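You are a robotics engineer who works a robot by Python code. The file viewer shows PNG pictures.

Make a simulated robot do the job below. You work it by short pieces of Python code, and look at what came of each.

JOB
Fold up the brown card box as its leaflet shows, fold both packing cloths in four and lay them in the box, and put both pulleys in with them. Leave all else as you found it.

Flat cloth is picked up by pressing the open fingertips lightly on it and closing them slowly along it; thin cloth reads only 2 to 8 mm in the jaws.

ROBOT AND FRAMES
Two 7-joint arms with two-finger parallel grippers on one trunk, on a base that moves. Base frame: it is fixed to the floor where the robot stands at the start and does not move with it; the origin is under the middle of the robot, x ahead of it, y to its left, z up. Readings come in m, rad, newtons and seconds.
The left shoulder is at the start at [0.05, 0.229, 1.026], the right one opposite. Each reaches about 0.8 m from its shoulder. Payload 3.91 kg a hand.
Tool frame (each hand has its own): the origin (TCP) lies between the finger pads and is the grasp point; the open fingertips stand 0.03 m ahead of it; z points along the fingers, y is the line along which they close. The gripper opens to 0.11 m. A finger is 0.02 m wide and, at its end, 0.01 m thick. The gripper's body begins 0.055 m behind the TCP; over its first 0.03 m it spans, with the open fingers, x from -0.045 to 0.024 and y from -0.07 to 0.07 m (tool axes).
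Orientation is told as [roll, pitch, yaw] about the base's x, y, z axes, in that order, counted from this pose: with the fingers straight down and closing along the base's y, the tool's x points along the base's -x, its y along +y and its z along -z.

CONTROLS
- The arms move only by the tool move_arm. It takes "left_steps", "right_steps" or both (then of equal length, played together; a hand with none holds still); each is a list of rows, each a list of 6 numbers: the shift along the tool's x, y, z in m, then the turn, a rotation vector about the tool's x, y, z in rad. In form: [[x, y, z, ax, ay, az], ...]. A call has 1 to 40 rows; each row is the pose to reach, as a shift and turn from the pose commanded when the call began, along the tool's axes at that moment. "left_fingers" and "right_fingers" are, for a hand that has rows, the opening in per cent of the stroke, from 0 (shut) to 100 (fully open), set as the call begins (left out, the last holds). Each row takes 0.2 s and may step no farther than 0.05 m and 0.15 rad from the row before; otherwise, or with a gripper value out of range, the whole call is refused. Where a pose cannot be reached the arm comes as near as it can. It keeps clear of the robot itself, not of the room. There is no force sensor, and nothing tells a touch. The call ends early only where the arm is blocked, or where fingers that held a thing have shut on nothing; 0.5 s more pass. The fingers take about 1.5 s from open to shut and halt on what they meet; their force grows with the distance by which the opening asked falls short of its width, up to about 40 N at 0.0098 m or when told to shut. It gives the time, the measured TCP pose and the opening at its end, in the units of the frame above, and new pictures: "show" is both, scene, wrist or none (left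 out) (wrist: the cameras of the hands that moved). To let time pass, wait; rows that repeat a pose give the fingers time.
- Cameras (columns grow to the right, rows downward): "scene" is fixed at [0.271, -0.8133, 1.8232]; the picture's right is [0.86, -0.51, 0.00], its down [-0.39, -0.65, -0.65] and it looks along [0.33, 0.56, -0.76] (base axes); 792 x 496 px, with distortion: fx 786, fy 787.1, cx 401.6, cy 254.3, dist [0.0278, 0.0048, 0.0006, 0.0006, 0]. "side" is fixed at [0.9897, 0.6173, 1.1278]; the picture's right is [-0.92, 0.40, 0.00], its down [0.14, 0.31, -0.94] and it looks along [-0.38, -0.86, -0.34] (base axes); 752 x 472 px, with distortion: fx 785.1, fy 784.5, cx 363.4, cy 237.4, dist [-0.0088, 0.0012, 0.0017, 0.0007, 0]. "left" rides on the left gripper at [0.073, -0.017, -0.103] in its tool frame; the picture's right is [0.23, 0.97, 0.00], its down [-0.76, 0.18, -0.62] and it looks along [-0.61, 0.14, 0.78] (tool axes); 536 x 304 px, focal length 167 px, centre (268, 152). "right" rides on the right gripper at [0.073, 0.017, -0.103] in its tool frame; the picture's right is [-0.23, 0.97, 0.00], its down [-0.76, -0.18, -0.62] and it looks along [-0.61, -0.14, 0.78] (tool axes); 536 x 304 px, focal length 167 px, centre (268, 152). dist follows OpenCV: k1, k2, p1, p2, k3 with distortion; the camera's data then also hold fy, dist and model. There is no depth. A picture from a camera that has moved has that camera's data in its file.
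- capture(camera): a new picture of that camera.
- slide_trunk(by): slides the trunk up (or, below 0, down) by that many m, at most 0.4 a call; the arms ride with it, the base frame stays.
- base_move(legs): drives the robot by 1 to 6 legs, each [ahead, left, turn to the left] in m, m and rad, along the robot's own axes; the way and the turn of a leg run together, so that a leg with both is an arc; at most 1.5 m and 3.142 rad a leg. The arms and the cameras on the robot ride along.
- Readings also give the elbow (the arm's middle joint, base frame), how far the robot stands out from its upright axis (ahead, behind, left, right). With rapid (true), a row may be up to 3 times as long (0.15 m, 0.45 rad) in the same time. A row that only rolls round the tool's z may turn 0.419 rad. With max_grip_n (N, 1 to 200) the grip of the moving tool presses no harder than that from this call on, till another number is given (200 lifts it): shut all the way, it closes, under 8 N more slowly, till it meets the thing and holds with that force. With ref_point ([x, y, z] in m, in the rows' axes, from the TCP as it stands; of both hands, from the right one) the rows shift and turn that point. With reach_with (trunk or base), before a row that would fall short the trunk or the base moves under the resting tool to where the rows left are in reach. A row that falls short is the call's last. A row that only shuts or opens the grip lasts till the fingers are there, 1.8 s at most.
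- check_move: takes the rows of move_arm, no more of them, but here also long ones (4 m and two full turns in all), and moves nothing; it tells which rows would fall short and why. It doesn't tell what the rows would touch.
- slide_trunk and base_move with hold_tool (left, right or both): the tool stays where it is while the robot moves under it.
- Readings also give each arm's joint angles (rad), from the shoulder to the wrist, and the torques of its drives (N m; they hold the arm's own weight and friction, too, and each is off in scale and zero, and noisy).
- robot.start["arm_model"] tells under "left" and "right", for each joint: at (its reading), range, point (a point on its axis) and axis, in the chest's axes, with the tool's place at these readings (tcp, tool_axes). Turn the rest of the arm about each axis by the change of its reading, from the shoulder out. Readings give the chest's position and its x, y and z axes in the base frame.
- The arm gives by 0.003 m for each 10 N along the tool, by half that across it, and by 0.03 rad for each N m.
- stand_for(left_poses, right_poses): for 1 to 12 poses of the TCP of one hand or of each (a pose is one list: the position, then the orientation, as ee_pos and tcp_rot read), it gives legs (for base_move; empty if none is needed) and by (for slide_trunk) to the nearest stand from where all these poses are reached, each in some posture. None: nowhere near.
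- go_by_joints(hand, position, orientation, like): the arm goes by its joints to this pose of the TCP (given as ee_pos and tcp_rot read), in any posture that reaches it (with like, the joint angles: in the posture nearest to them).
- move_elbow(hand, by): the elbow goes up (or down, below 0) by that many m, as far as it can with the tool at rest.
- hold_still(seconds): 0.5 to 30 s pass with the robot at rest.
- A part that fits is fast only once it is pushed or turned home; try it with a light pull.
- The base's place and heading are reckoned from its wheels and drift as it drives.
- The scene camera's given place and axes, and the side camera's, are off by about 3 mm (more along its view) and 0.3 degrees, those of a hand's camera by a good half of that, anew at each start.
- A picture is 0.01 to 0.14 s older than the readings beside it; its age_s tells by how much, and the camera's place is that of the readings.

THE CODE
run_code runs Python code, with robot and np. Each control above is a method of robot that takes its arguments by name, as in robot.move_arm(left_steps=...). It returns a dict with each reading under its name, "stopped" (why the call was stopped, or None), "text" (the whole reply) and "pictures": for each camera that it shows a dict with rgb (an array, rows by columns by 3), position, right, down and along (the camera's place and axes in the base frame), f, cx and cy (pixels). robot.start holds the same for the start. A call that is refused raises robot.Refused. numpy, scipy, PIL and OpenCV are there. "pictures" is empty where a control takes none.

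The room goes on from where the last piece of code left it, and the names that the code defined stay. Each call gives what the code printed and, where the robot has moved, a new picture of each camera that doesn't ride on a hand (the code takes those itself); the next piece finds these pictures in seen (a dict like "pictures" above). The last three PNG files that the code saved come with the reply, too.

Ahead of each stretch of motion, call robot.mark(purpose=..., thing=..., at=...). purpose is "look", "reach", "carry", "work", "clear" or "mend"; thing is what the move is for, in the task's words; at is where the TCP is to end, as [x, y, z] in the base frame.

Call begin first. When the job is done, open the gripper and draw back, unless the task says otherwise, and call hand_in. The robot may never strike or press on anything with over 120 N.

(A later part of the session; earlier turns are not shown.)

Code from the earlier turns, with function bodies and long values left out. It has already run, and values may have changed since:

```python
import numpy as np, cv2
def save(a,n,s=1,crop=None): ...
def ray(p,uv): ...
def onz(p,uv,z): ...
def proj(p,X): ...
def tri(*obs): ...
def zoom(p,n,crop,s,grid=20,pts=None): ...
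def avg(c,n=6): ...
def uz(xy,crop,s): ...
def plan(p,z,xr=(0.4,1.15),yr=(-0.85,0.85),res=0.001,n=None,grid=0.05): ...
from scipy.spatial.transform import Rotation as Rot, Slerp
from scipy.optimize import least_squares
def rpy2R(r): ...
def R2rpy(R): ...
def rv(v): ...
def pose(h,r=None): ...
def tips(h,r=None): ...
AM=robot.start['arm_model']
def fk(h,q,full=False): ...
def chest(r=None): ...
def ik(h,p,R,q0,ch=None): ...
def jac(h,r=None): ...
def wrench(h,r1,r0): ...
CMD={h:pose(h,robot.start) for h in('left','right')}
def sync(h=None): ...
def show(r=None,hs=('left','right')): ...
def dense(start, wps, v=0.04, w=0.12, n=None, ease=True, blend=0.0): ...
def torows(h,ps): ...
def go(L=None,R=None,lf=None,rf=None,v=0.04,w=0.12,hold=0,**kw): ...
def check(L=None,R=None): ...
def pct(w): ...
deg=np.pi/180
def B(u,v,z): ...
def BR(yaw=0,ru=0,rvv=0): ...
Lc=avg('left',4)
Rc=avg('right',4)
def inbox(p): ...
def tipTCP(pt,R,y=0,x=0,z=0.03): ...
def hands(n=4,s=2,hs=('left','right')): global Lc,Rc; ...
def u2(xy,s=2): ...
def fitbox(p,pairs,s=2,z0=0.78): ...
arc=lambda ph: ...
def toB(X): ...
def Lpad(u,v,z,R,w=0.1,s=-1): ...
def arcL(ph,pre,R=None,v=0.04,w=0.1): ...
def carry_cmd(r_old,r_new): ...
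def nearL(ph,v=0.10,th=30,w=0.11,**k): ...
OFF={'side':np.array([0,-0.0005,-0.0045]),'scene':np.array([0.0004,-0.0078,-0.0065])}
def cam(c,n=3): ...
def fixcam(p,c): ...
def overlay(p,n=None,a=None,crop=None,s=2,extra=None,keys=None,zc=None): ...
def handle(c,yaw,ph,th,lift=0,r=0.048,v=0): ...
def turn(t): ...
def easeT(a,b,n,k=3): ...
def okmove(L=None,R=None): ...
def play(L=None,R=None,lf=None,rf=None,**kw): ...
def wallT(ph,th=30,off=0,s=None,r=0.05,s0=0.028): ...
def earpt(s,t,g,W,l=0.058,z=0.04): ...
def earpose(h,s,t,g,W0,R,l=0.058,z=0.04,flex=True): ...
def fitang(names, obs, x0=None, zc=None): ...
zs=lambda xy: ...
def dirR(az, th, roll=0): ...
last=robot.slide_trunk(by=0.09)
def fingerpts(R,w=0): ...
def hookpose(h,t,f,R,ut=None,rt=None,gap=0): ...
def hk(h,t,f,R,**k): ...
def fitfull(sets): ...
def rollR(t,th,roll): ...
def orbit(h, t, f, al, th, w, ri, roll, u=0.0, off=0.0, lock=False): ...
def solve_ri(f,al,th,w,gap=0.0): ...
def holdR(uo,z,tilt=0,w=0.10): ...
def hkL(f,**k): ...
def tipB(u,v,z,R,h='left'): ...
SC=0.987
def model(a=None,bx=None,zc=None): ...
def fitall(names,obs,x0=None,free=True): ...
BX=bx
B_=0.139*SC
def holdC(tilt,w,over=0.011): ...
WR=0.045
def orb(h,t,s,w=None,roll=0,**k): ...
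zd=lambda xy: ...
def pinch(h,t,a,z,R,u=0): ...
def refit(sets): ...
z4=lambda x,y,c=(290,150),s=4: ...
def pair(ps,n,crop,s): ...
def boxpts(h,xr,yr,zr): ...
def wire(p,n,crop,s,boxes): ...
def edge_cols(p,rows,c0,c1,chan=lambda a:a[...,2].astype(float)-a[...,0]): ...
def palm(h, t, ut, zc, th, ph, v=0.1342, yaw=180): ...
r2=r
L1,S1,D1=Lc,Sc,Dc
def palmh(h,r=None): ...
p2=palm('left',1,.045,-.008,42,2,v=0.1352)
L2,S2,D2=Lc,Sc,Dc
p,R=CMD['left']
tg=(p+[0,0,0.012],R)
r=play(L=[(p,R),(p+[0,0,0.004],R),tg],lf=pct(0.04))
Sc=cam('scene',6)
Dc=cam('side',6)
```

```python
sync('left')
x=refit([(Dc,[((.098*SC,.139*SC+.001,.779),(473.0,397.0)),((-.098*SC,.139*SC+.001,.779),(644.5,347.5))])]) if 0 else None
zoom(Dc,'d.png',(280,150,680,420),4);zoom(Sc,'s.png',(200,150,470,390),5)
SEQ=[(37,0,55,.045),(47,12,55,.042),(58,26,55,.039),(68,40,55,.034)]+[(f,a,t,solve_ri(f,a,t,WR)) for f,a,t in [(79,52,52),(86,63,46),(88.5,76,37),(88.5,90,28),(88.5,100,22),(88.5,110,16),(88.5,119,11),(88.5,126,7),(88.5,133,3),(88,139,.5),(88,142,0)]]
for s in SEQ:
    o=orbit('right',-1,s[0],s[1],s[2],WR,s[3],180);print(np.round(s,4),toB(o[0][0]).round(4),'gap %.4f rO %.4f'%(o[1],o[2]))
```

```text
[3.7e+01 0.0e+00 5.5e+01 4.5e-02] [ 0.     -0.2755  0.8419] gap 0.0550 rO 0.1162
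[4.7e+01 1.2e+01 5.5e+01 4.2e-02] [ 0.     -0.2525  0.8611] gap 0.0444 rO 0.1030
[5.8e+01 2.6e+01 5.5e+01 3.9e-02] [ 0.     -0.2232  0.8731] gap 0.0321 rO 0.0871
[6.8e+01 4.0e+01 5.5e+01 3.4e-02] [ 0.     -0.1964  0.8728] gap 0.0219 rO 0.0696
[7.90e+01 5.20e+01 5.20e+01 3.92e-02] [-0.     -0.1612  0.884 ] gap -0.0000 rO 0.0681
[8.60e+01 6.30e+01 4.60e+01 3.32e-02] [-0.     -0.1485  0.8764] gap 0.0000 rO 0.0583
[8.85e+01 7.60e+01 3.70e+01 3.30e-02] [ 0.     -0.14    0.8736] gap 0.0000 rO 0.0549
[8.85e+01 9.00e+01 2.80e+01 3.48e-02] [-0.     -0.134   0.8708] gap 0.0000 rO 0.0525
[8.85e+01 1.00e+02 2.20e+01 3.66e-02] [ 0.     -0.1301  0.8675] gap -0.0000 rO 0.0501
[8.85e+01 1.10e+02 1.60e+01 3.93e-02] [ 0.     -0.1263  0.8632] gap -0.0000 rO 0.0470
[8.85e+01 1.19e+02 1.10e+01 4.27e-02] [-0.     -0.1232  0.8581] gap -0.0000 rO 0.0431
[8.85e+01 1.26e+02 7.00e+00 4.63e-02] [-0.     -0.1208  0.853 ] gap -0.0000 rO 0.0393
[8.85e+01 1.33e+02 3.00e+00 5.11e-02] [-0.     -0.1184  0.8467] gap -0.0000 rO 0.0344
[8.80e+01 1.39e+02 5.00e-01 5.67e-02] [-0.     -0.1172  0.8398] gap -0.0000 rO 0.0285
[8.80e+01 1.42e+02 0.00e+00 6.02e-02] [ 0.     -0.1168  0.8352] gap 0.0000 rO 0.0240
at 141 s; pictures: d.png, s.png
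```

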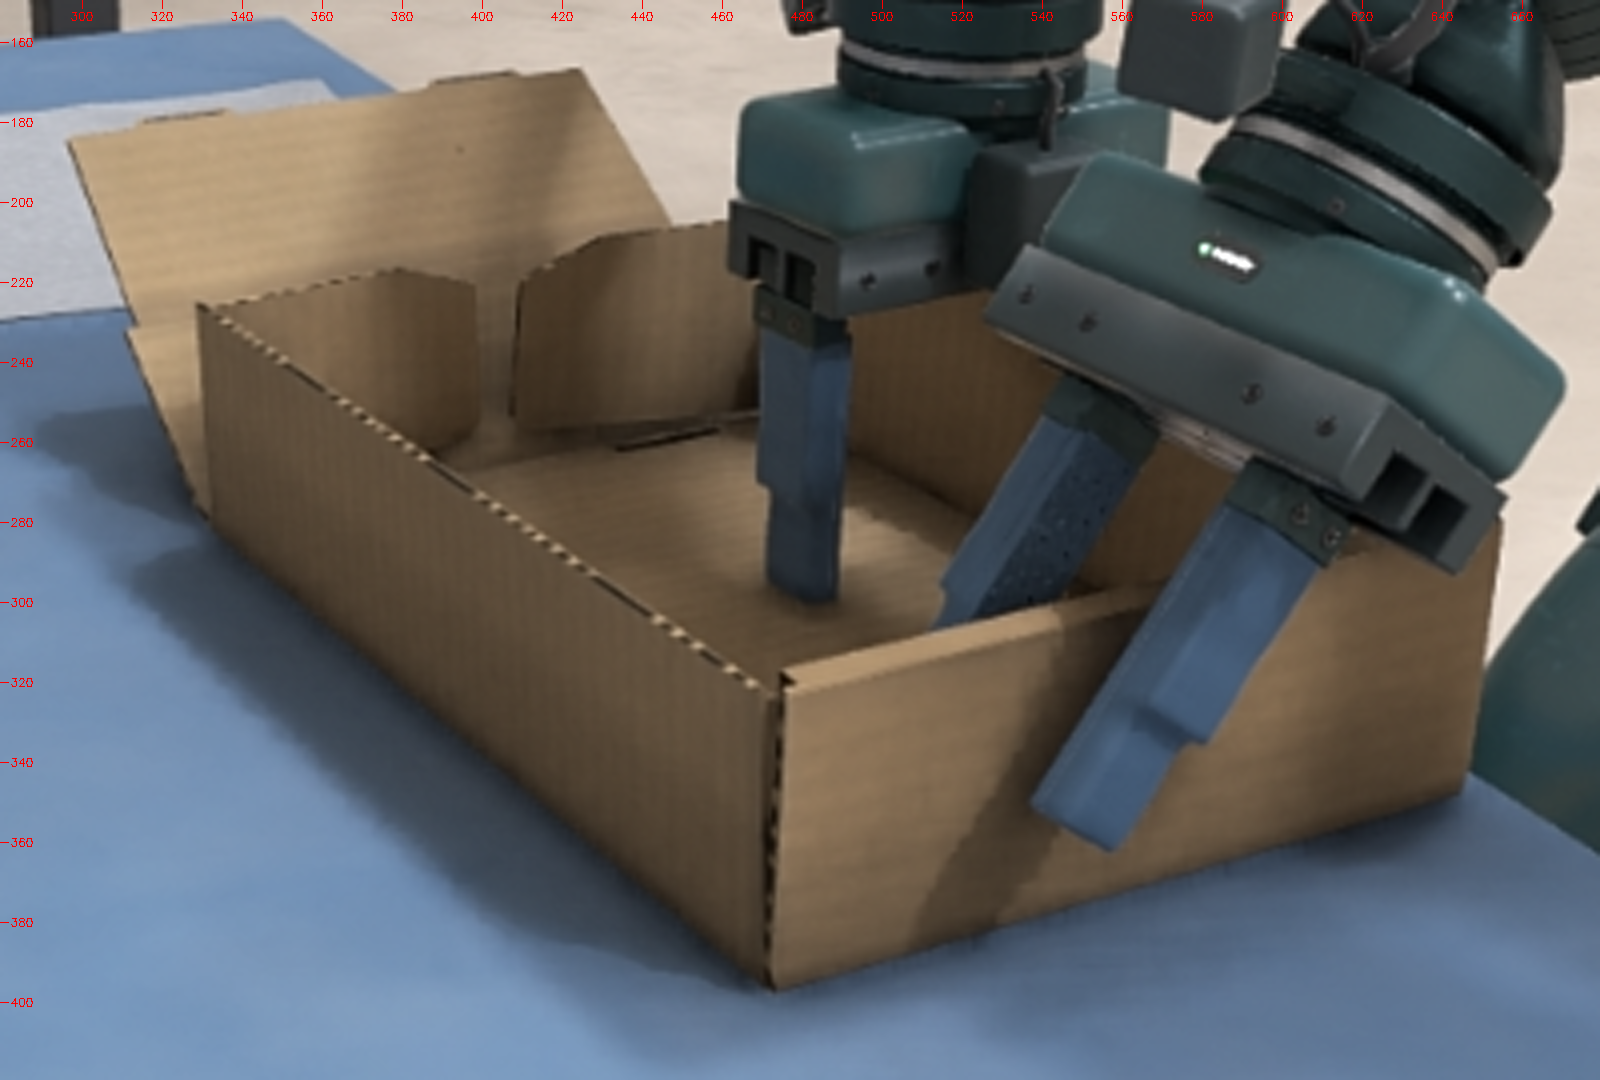

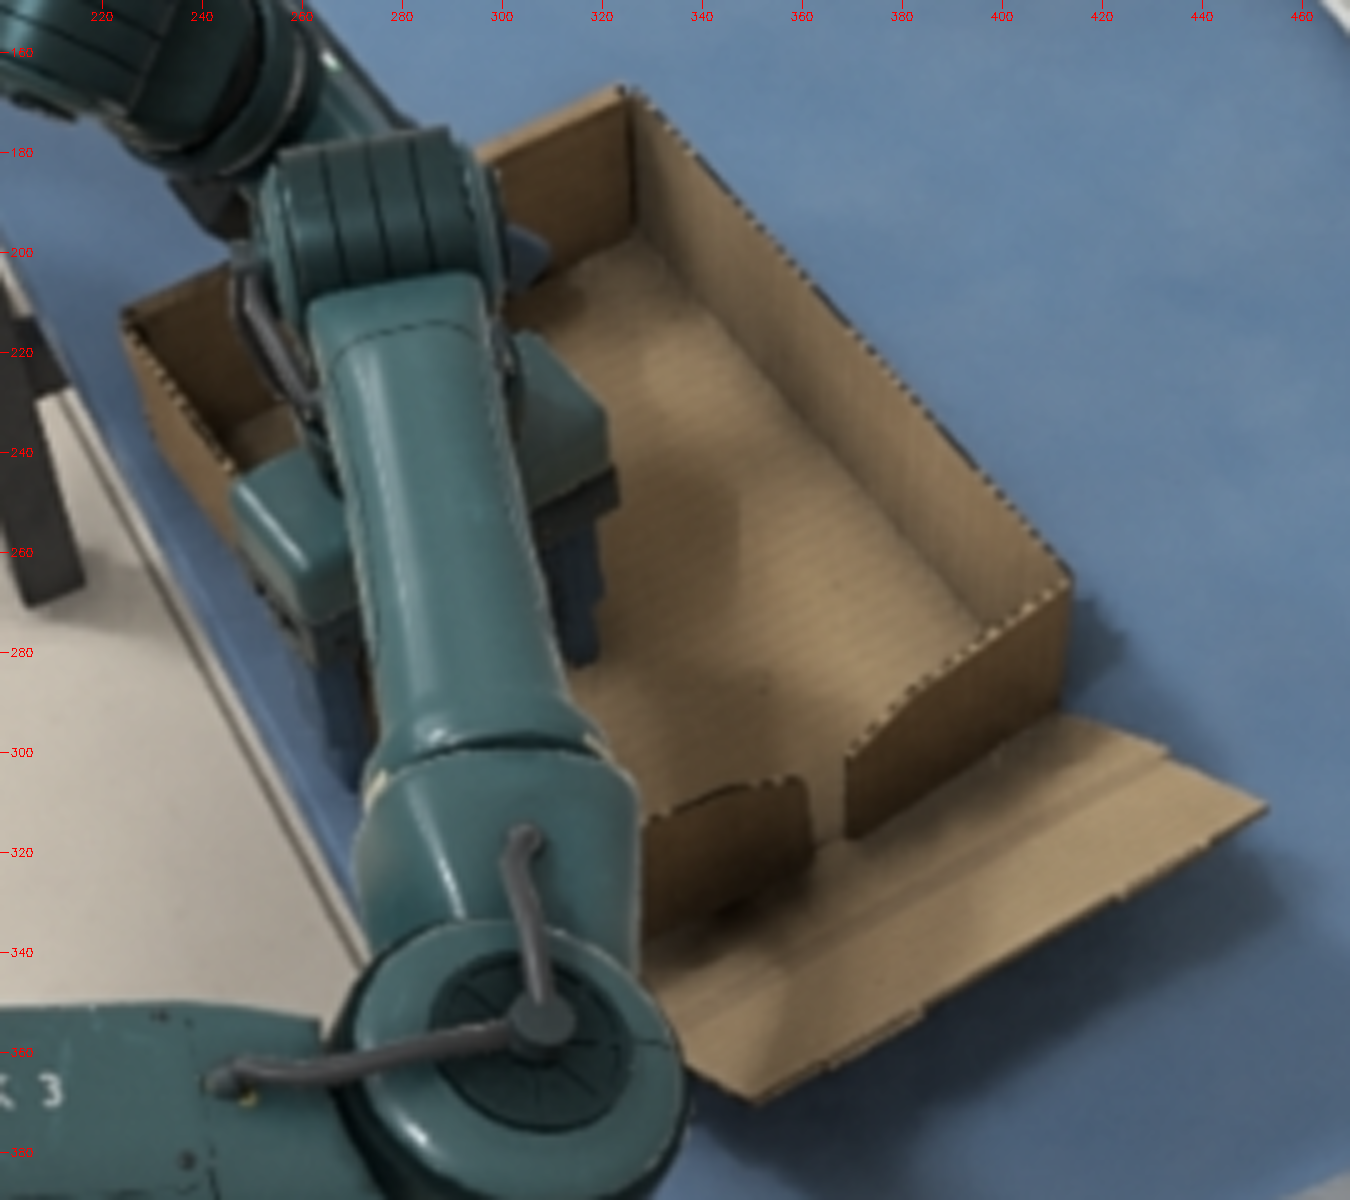

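```python
zd=lambda x,y:z4(x,y,(280,150),4);zs=lambda x,y:z4(x,y,(200,150),5)
x=refit([(Dc,[((.098*SC,.1395,.779),zd(772,990)),((-.098*SC,.1395,.779),zd(1460,793)),((.0965,-.1345,.779),zd(212,520))]),
         (Sc,[((.0965,-.1345,.779),zs(1058,712)),((.094,.1305,.7815),zs(635,238))])])
BX['c'][:2]=x[:2];BX['yaw']=x[2]
O0=orb('right',-1,SEQ[0],roll=180)
pre=(O0[0]-0.05*O0[1][:,2]+[0,0,-0.006],O0[1])
pR,RR=CMD['right'];print(toB(pR))
ub=rv([0,0,BX['yaw']])@np.array([1,0,0])
sl=Slerp([0,1],Rot.from_matrix([RR,pre[1]]));mid=lambda s:sl(s).as_matrix()
Rw=[(pR-0.004*ub+[0,0,0.012],RR),(pR-0.003*ub+[0,0,0.088],RR),(B(-.04,-.12,.935),mid(.3)),(B(-.015,-.24,.945),mid(.65)),(B(0,-.315,.905),mid(.92)),pre]
pL,RL=CMD['left'];HL=BR(-90)
sl2=Slerp([0,1],Rot.from_matrix([RL,HL]));midl=lambda s:sl2(s).as_matrix()
Lw=[(pL+[0,0,0.03],RL),(B(.01,.13,.895),BR(180,0,-20)),(B(0,.09,.905),BR(-140,0,-5)),(B(0,.02,.885),HL),(B(0,.01,.83),HL),(B(0,.01,.815),HL)]
n=24
Lr=dense(CMD['left'],Lw,0.03,0.12,n);Rr=dense(CMD['right'],Rw,0.035,0.12,n)
print(len(dense(CMD['left'],Lw,0.03,0.12)),len(dense(CMD['right'],Rw,0.035,0.12)))
print(okmove(Lr,Rr))
for a,b_ in zip(Lr,Rr): print(toB(a[0]).round(3),toB(b_[0]).round(3),toB(b_[0]+b_[1]@[0,0,.03]).round(3))
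q=np.array(last['right_joint angles'])
for P in Rr[::4]+[pre]+[orb('right',-1,s,roll=180) for s in SEQ[::2]]+[palm('right',-1,.045,.014,33,2),palm('right',-1,.045,-.005,41,2)]:
    q,e1,e2=ik('right',P[0],P[1],q);print(q.round(2),round(e1,4),round(e2,3))
print(AM['right']['range'])
```

```text
[ 0.5914 -0.012 ] 3.44 [-0.2 -0.1 -0.1 -0.7  0.3  2.1 -0.8  0.1  0.8  0.5]
[-0.06552703 -0.02082343  0.8142    ]
24 21
(True, 'every row is in reach')
[0.021 0.141 0.844] [-0.068 -0.021  0.821] [-0.068 -0.021  0.791]
[0.021 0.141 0.858] [-0.069 -0.021  0.835] [-0.069 -0.021  0.805]
[0.019 0.139 0.871] [-0.069 -0.021  0.857] [-0.069 -0.021  0.827]
[0.015 0.135 0.882] [-0.069 -0.021  0.886] [-0.069 -0.021  0.856]
[0.011 0.131 0.892] [-0.066 -0.028  0.905] [-0.066 -0.028  0.875]
[0.009 0.126 0.896] [-0.061 -0.047  0.911] [-0.059 -0.045  0.881]
[0.007 0.12  0.898] [-0.056 -0.065  0.917] [-0.053 -0.062  0.887]
[0.006 0.114 0.899] [-0.05  -0.084  0.923] [-0.047 -0.079  0.894]
[0.004 0.108 0.901] [-0.045 -0.102  0.929] [-0.041 -0.096  0.9  ]
[0.003 0.102 0.902] [-0.04  -0.12   0.935] [-0.035 -0.112  0.907]
[0.001 0.096 0.904] [-0.036 -0.14   0.937] [-0.031 -0.13   0.909]
[0.    0.09  0.905] [-0.032 -0.159  0.938] [-0.026 -0.147  0.911]
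[-0.     0.081  0.903] [-0.028 -0.178  0.94 ] [-0.022 -0.165  0.913]
[-0.     0.072  0.9  ] [-0.024 -0.197  0.941] [-0.018 -0.182  0.916]
[0.    0.064 0.897] [-0.02  -0.216  0.943] [-0.014 -0.2    0.918]
[-0.     0.055  0.895] [-0.016 -0.235  0.945] [-0.011 -0.218  0.921]
[-0.     0.046  0.892] [-0.013 -0.251  0.939] [-0.008 -0.233  0.916]
[0.    0.037 0.89 ] [-0.01  -0.267  0.931] [-0.005 -0.247  0.909]
[-0.     0.029  0.887] [-0.007 -0.282  0.922] [-0.003 -0.261  0.901]
[-0.     0.02   0.884] [-0.003 -0.298  0.914] [-0.001 -0.276  0.894]
[-0.     0.015  0.857] [-0.    -0.313  0.906] [ 0.001 -0.29   0.887]
[-0.     0.011  0.836] [-0.    -0.316  0.886] [ 0.001 -0.292  0.868]
[-0.     0.01   0.822] [-0.    -0.316  0.872] [ 0.    -0.292  0.854]
[-0.     0.01   0.815] [ 0.    -0.316  0.865] [-0.    -0.292  0.847]
[ 1.17  0.31 -1.42  1.64 -1.95  1.61  2.76] 0.0 0.0
[ 1.29  0.35 -1.31  1.73 -1.82  1.74  2.76] 0.0 0.0
[ 1.25  0.66 -1.2   1.88 -1.79  1.55  2.27] 0.0 0.0
[ 1.14  0.92 -1.05  1.86 -1.61  1.34  1.65] 0.0 0.0
[ 0.99  1.03 -0.88  1.63 -1.31  1.31  0.91] 0.0 0.0
[ 0.91  0.95 -0.77  1.22 -1.11  1.52  0.21] 0.0 0.0
[ 0.88  0.86 -0.78  1.04 -1.1   1.59 -0.05] 0.0 0.0
[ 0.82  0.82 -0.79  1.12 -1.12  1.48 -0.01] 0.0 0.0
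[ 0.84  0.82 -0.8   1.31 -1.14  1.4   0.17] 0.0 0.0
[ 0.88  0.75 -0.86  1.44 -1.24  1.31  0.36] 0.0 0.0
[ 0.99  0.71 -0.98  1.52 -1.48  1.35  0.57] 0.0 0.0
[ 1.09  0.63 -1.1   1.54 -1.68  1.46  0.74] 0.0 0.0
[ 1.16  0.56 -1.2   1.53 -1.8   1.55  0.84] 0.0 0.0
[ 1.19  0.49 -1.27  1.5  -1.88  1.61  0.9 ] 0.0 0.0
[ 1.19  0.46 -1.3   1.48 -1.92  1.62  0.91] 0.0 0.0
[ 1.07  0.62 -1.36  1.79 -2.51  1.33  1.13] 0.0 0.0
[ 0.99  0.64 -1.4   1.83 -2.74  1.25  1.23] 0.0 0.0
[[-1.15192, 2.96706], [-0.40143, 2.56563], [-2.56563, 2.56563], [0.03491, 2.51327], [-2.86234, 2.86234], [-2.00713, 2.00713], [-3.00197, 3.00197]]
at 141 s; pictures: scene, side
```

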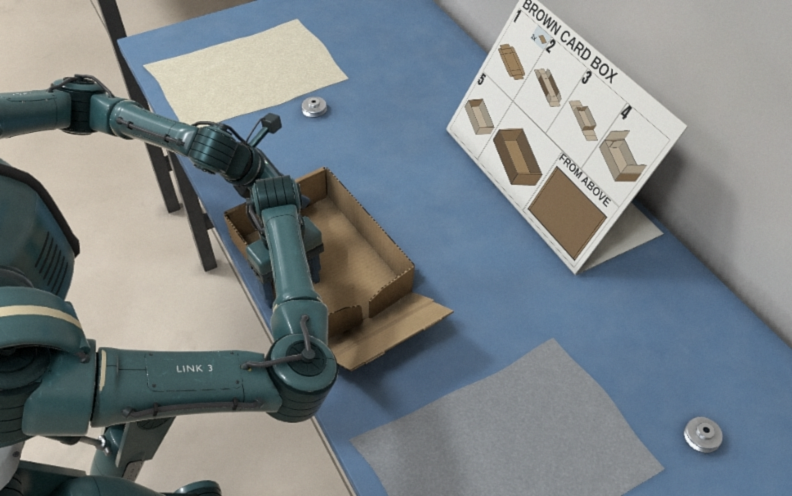

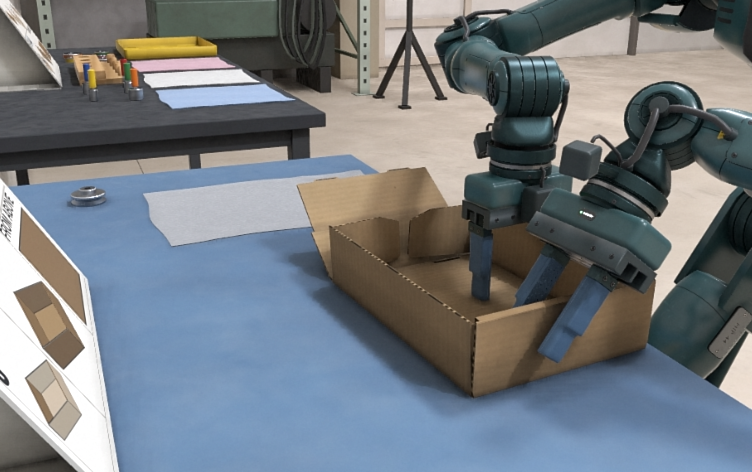

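```python
pre=(pre[0]+[0,0,-0.008],pre[1]);Rw[-1]=pre
Lw=Lw[:-1]+[(B(0,.01,.812),HL)]
Lr=dense(CMD['left'],Lw,0.03,0.135,22)+[(B(0,.01,.805),HL),(B(0,.01,.7995),HL)];Rr=dense(CMD['right'],Rw,0.035,0.12,24)
robot.mark(purpose='reach',thing='brown card box: right end wall',at=pre[0].tolist())
r=play(Lr,Rr,lf=pct(0.10),max_grip_n=20)
hands()
Sc=cam('scene',4);Dc=cam('side',4);overlay(Rc,'r.png',{'R':38.5,'Ri':0,'F':87,'N':87,'RF':82,'RN':76},None,3)
overlay(Lc,'l.png',{'R':38.5,'Ri':0,'F':87,'N':87,'RF':82,'RN':76,'L':90,'Li':180},None,3)
```

```text
t 145.8 stopped None
  left [ 0.5914 -0.002   0.81  ] err mm [ 0.6  0.  10.5] rot err [ 0.007 -0.002  0.001] w 0.0992 
     q [1.087, 0.148, -1.223, 1.279, 1.031, -1.672, -0.497] tq [5.24, -0.5, -0.28, 0.55, -0.11, 1.21, -0.02] elb [0.419, 0.2411, 0.9811]
  right [ 0.6095 -0.3271  0.8541] err mm [-0.8  0.8 -2.5] rot err [-0.001  0.014  0.003] w 0.0751 
     q [0.901, 0.855, -0.853, 0.998, -1.059, 1.571, -0.084] tq [12.91, 4.35, 3.29, 2.97, 0.52, -0.03, -0.02] elb [0.324, -0.469, 0.9961]
at 146 s; pictures: scene, side, r.png, l.png
```

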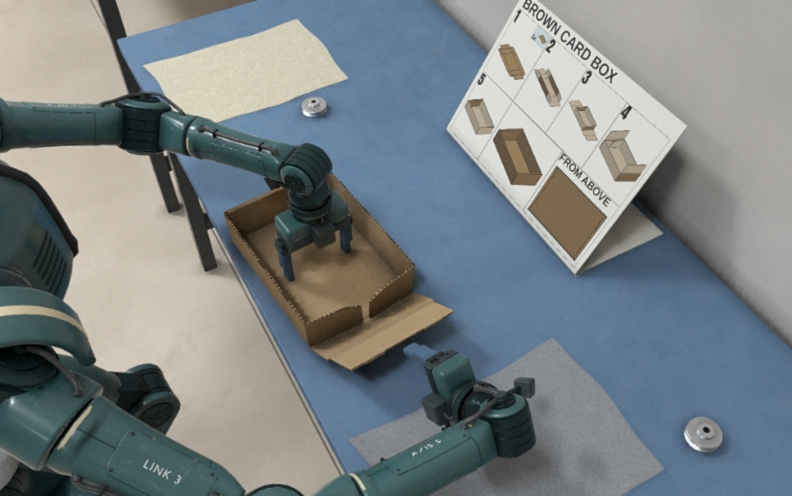

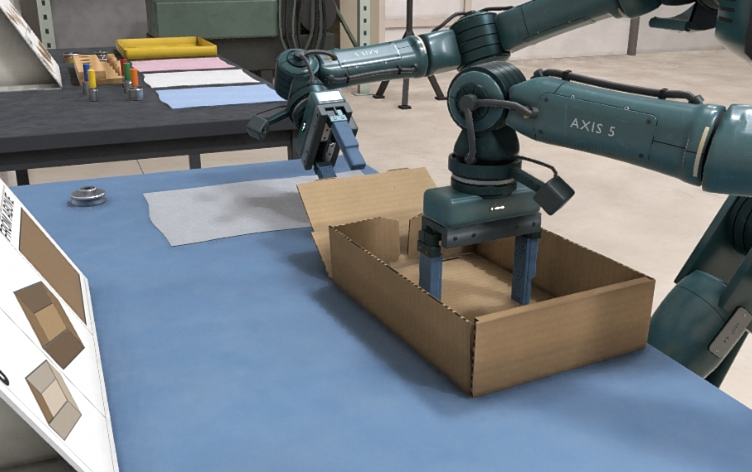

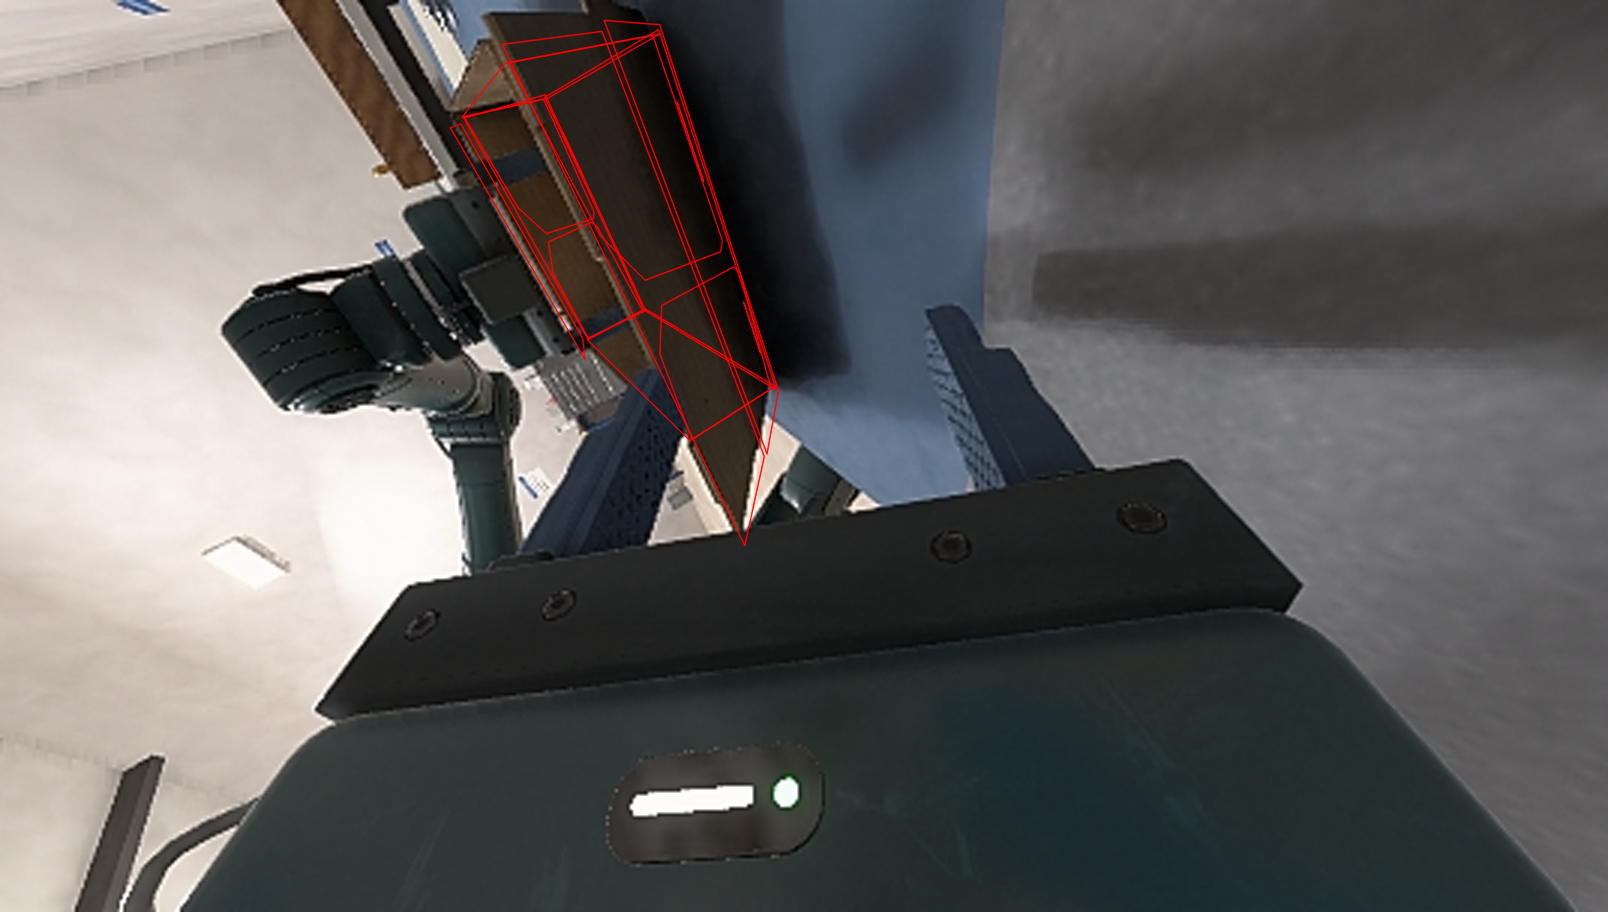

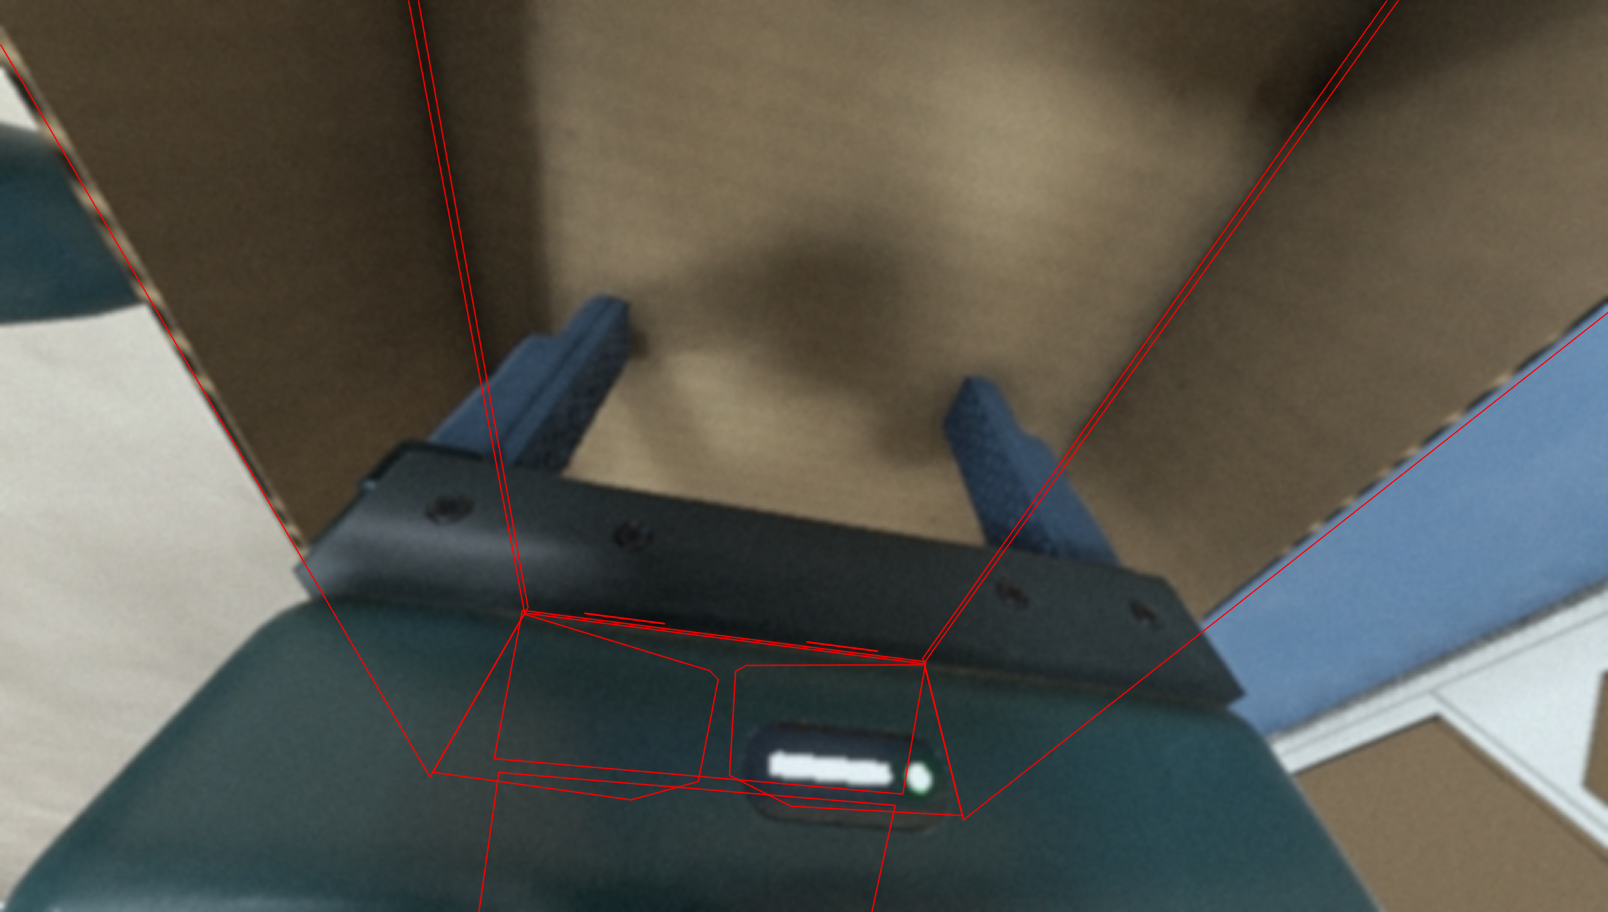

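```python
sync('right')
g=dict(Rc);g['rgb']=(255*(Rc['rgb']/255.)**0.55).astype(np.uint8)
zoom(g,'r.png',(135,0,290,190),7,grid=10)
overlay(Sc,'s.png',{'R':38.5,'Ri':0,'F':87,'N':87,'RF':82,'RN':76,'L':90,'Li':180},(200,150,470,390),5,extra=tips('right'))
```

```text
at 146 s; pictures: r.png, s.png
```

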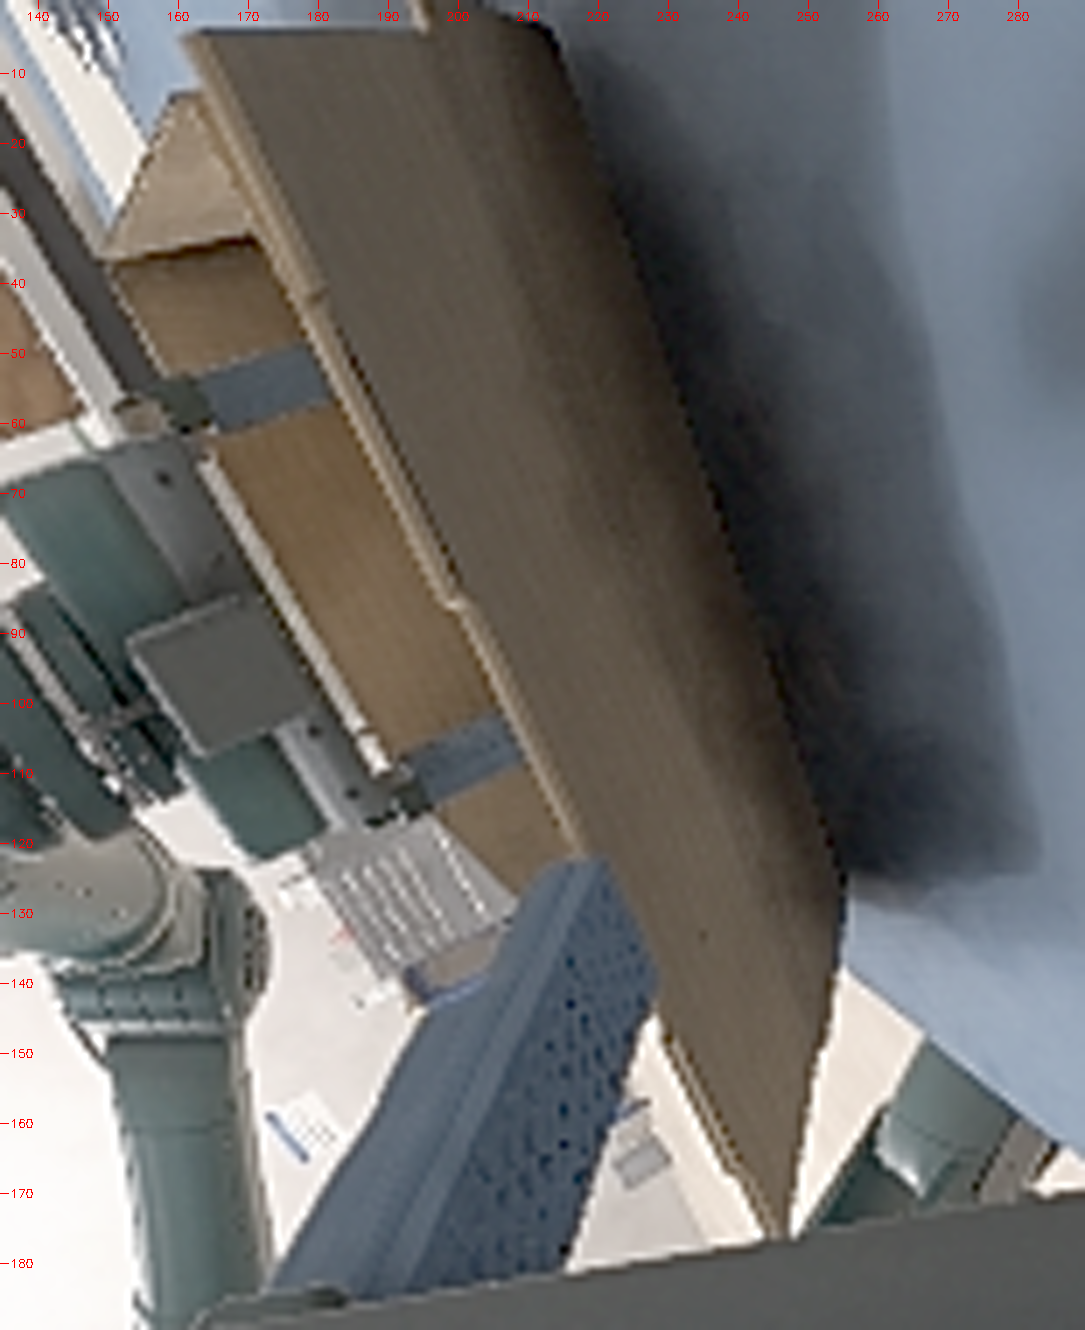

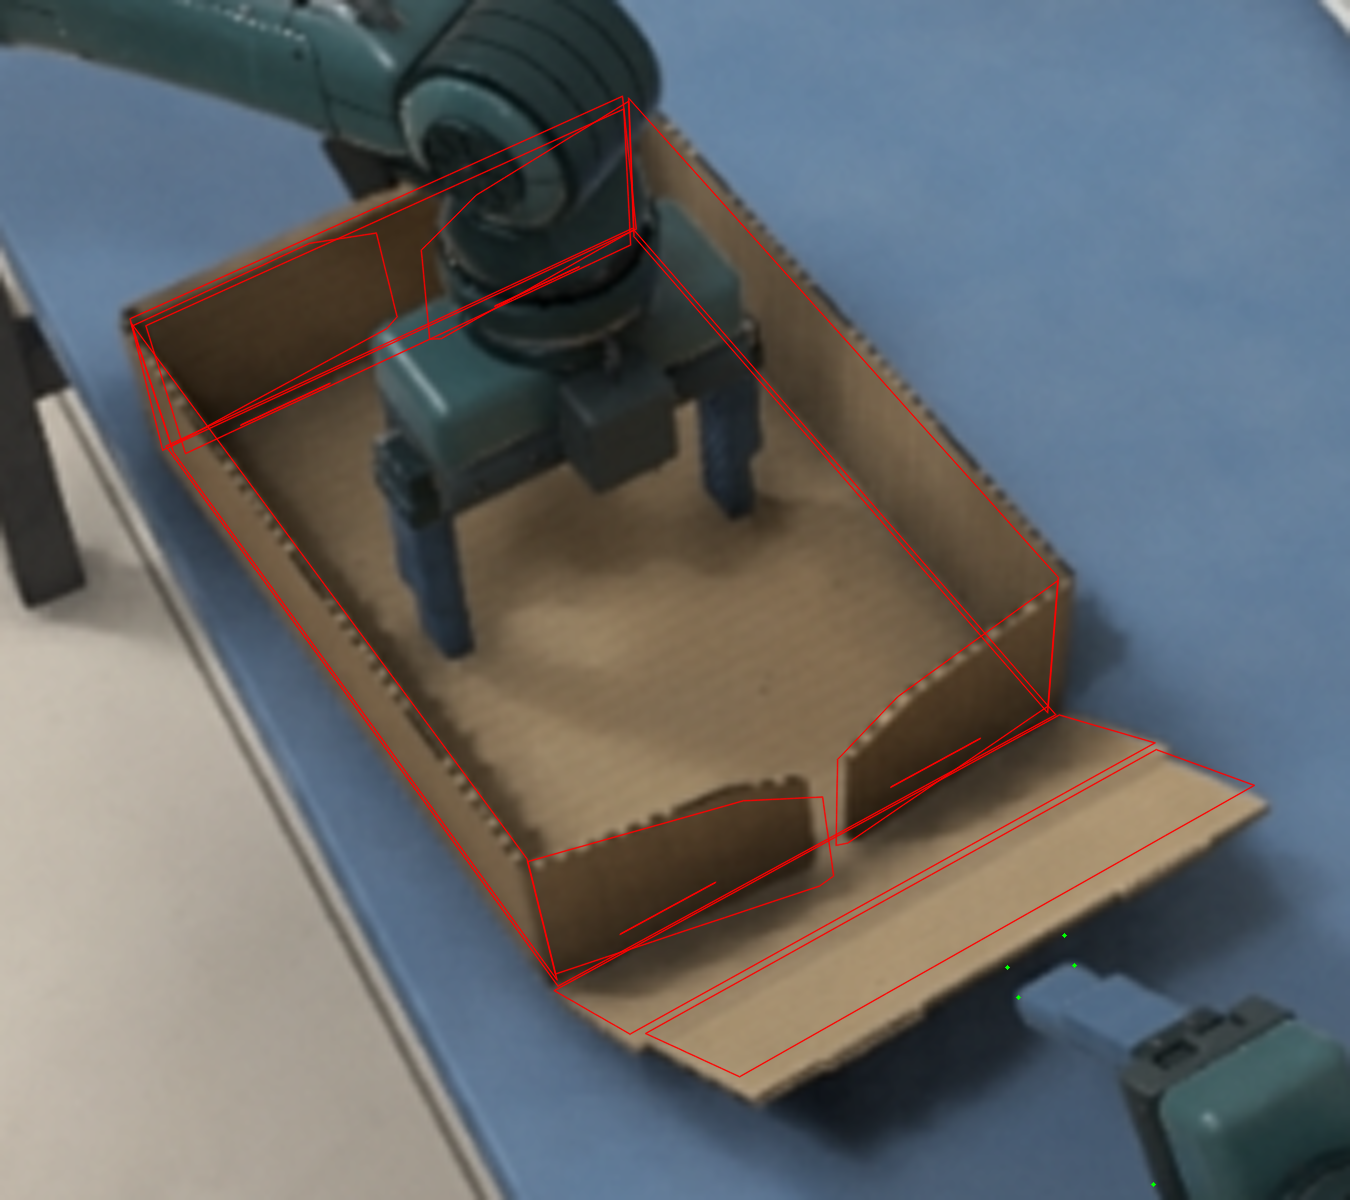

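```python
zr=lambda x,y:z4(x,y,(135,0),7)
obs=[((.0908,.140),zr(190,32)),((-.0908,.140),zr(785,1255)),((.0938,.0675),zr(420,30)),((.0967,0),zr(552,30)),((-.0967,0),zr(848,885)),((.069,.1415),zr(312,295)),((.034,.1415),zr(452,603))]
def f(x,fix=False):
    Q=rv([0,0,x[2]]);c=np.array([x[0],x[1],0]);a=x[3]*deg
    X=[c+Q@np.array([u,-(B_+r*x[5]*np.cos(a)),x[4]+r*x[5]*np.sin(a)]) for (u,r),_ in obs]+[c+Q@np.array([.094,.130,x[4]+.069])]
    return np.r_[(proj(Rc,X)-np.array([q for _,q in obs]+[zr(108,262)])).ravel(),(x[4]-.7812)*1000/1.5,(x[5]-1)*100,(x[2]-BX['yaw'])/deg]
s=least_squares(f,[BX['c'][0],BX['c'][1],BX['yaw'],38,.781,1]);print(s.x.round(4),s.x[2]/deg,s.fun.round(1),BX)
print(np.sqrt(np.diag(np.linalg.inv(s.jac.T@s.jac))).round(4))
print(proj(Rc,tips('right')).round(1))
```

```text
[ 5.97800e-01 -5.10000e-03  5.65000e-02  3.64692e+01  7.83700e-01
  1.00680e+00] 3.238900223098996 [-0.4  0.  -1.3 -1.4  1.9 -0.2  0.1 -0.6 -0.6  1.  -0.8 -0.6  1.4  1.
  0.6  0.4  1.7  0.7 -0.2] {'c': array([ 0.59136015, -0.01198397,  0.        ]), 'yaw': np.float64(0.06001258513419551)}
[0.0009 0.0017 0.0038 0.4515 0.0008 0.0091]
[[232.9 141.1]
 [225.  123.3]
 [223.3 143. ]
 [214.7 125.6]
 [310.6 125.6]
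 [308.8 105.2]
 [321.8 123.4]
 [321.  102.6]]
at 146 s; pictures: none, as the robot has not moved
```

```python
BX['c'][:2]=[0.596,-0.0055];BX['yaw']=3.3*deg
for c in OFF: OFF[c]=np.array(OFF[c])+[0.002,0.006,0]
SEQ[0]=(35,0,55,.045)
W=[orb('right',-1,s,roll=180) for s in SEQ]
P0=(W[0][0]-0.022*W[0][1][:,2]+[0,0,-0.005],W[0][1])
rowsA=dense(CMD['right'],[P0,W[0]],0.012,0.1,n=5,ease=False)
rowsB=dense(W[0],W[1:7],0.015,0.09,ease=False)
print(len(rowsA),len(rowsB))
robot.mark(purpose='work',thing='brown card box: right end wall',at=rowsB[-1][0].tolist())
r=play(R=rowsA+rowsB,rf=pct(WR),max_grip_n=20)
hands(hs=('right',))
Sc=cam('scene',4);Dc=cam('side',4);zoom(Sc,'s.png',(240,200,480,420),5);zoom(Dc,'d.png',(280,90,560,330),5)
```

```text
5 12
t 149.6 stopped None
  right [ 0.6051 -0.146   0.8764] err mm [ 1.  -0.8  2.8] rot err [ 0.001 -0.005 -0.   ] w 0.0451 
     q [1.051, 0.705, -1.07, 1.487, -1.436, 1.302, 0.565] tq [12.95, -0.11, 3.05, 3.16, 0.21, -0.32, -0.01] elb [0.3662, -0.432, 1.0039]
at 150 s; pictures: scene, side, r.png, s.png, d.png
```

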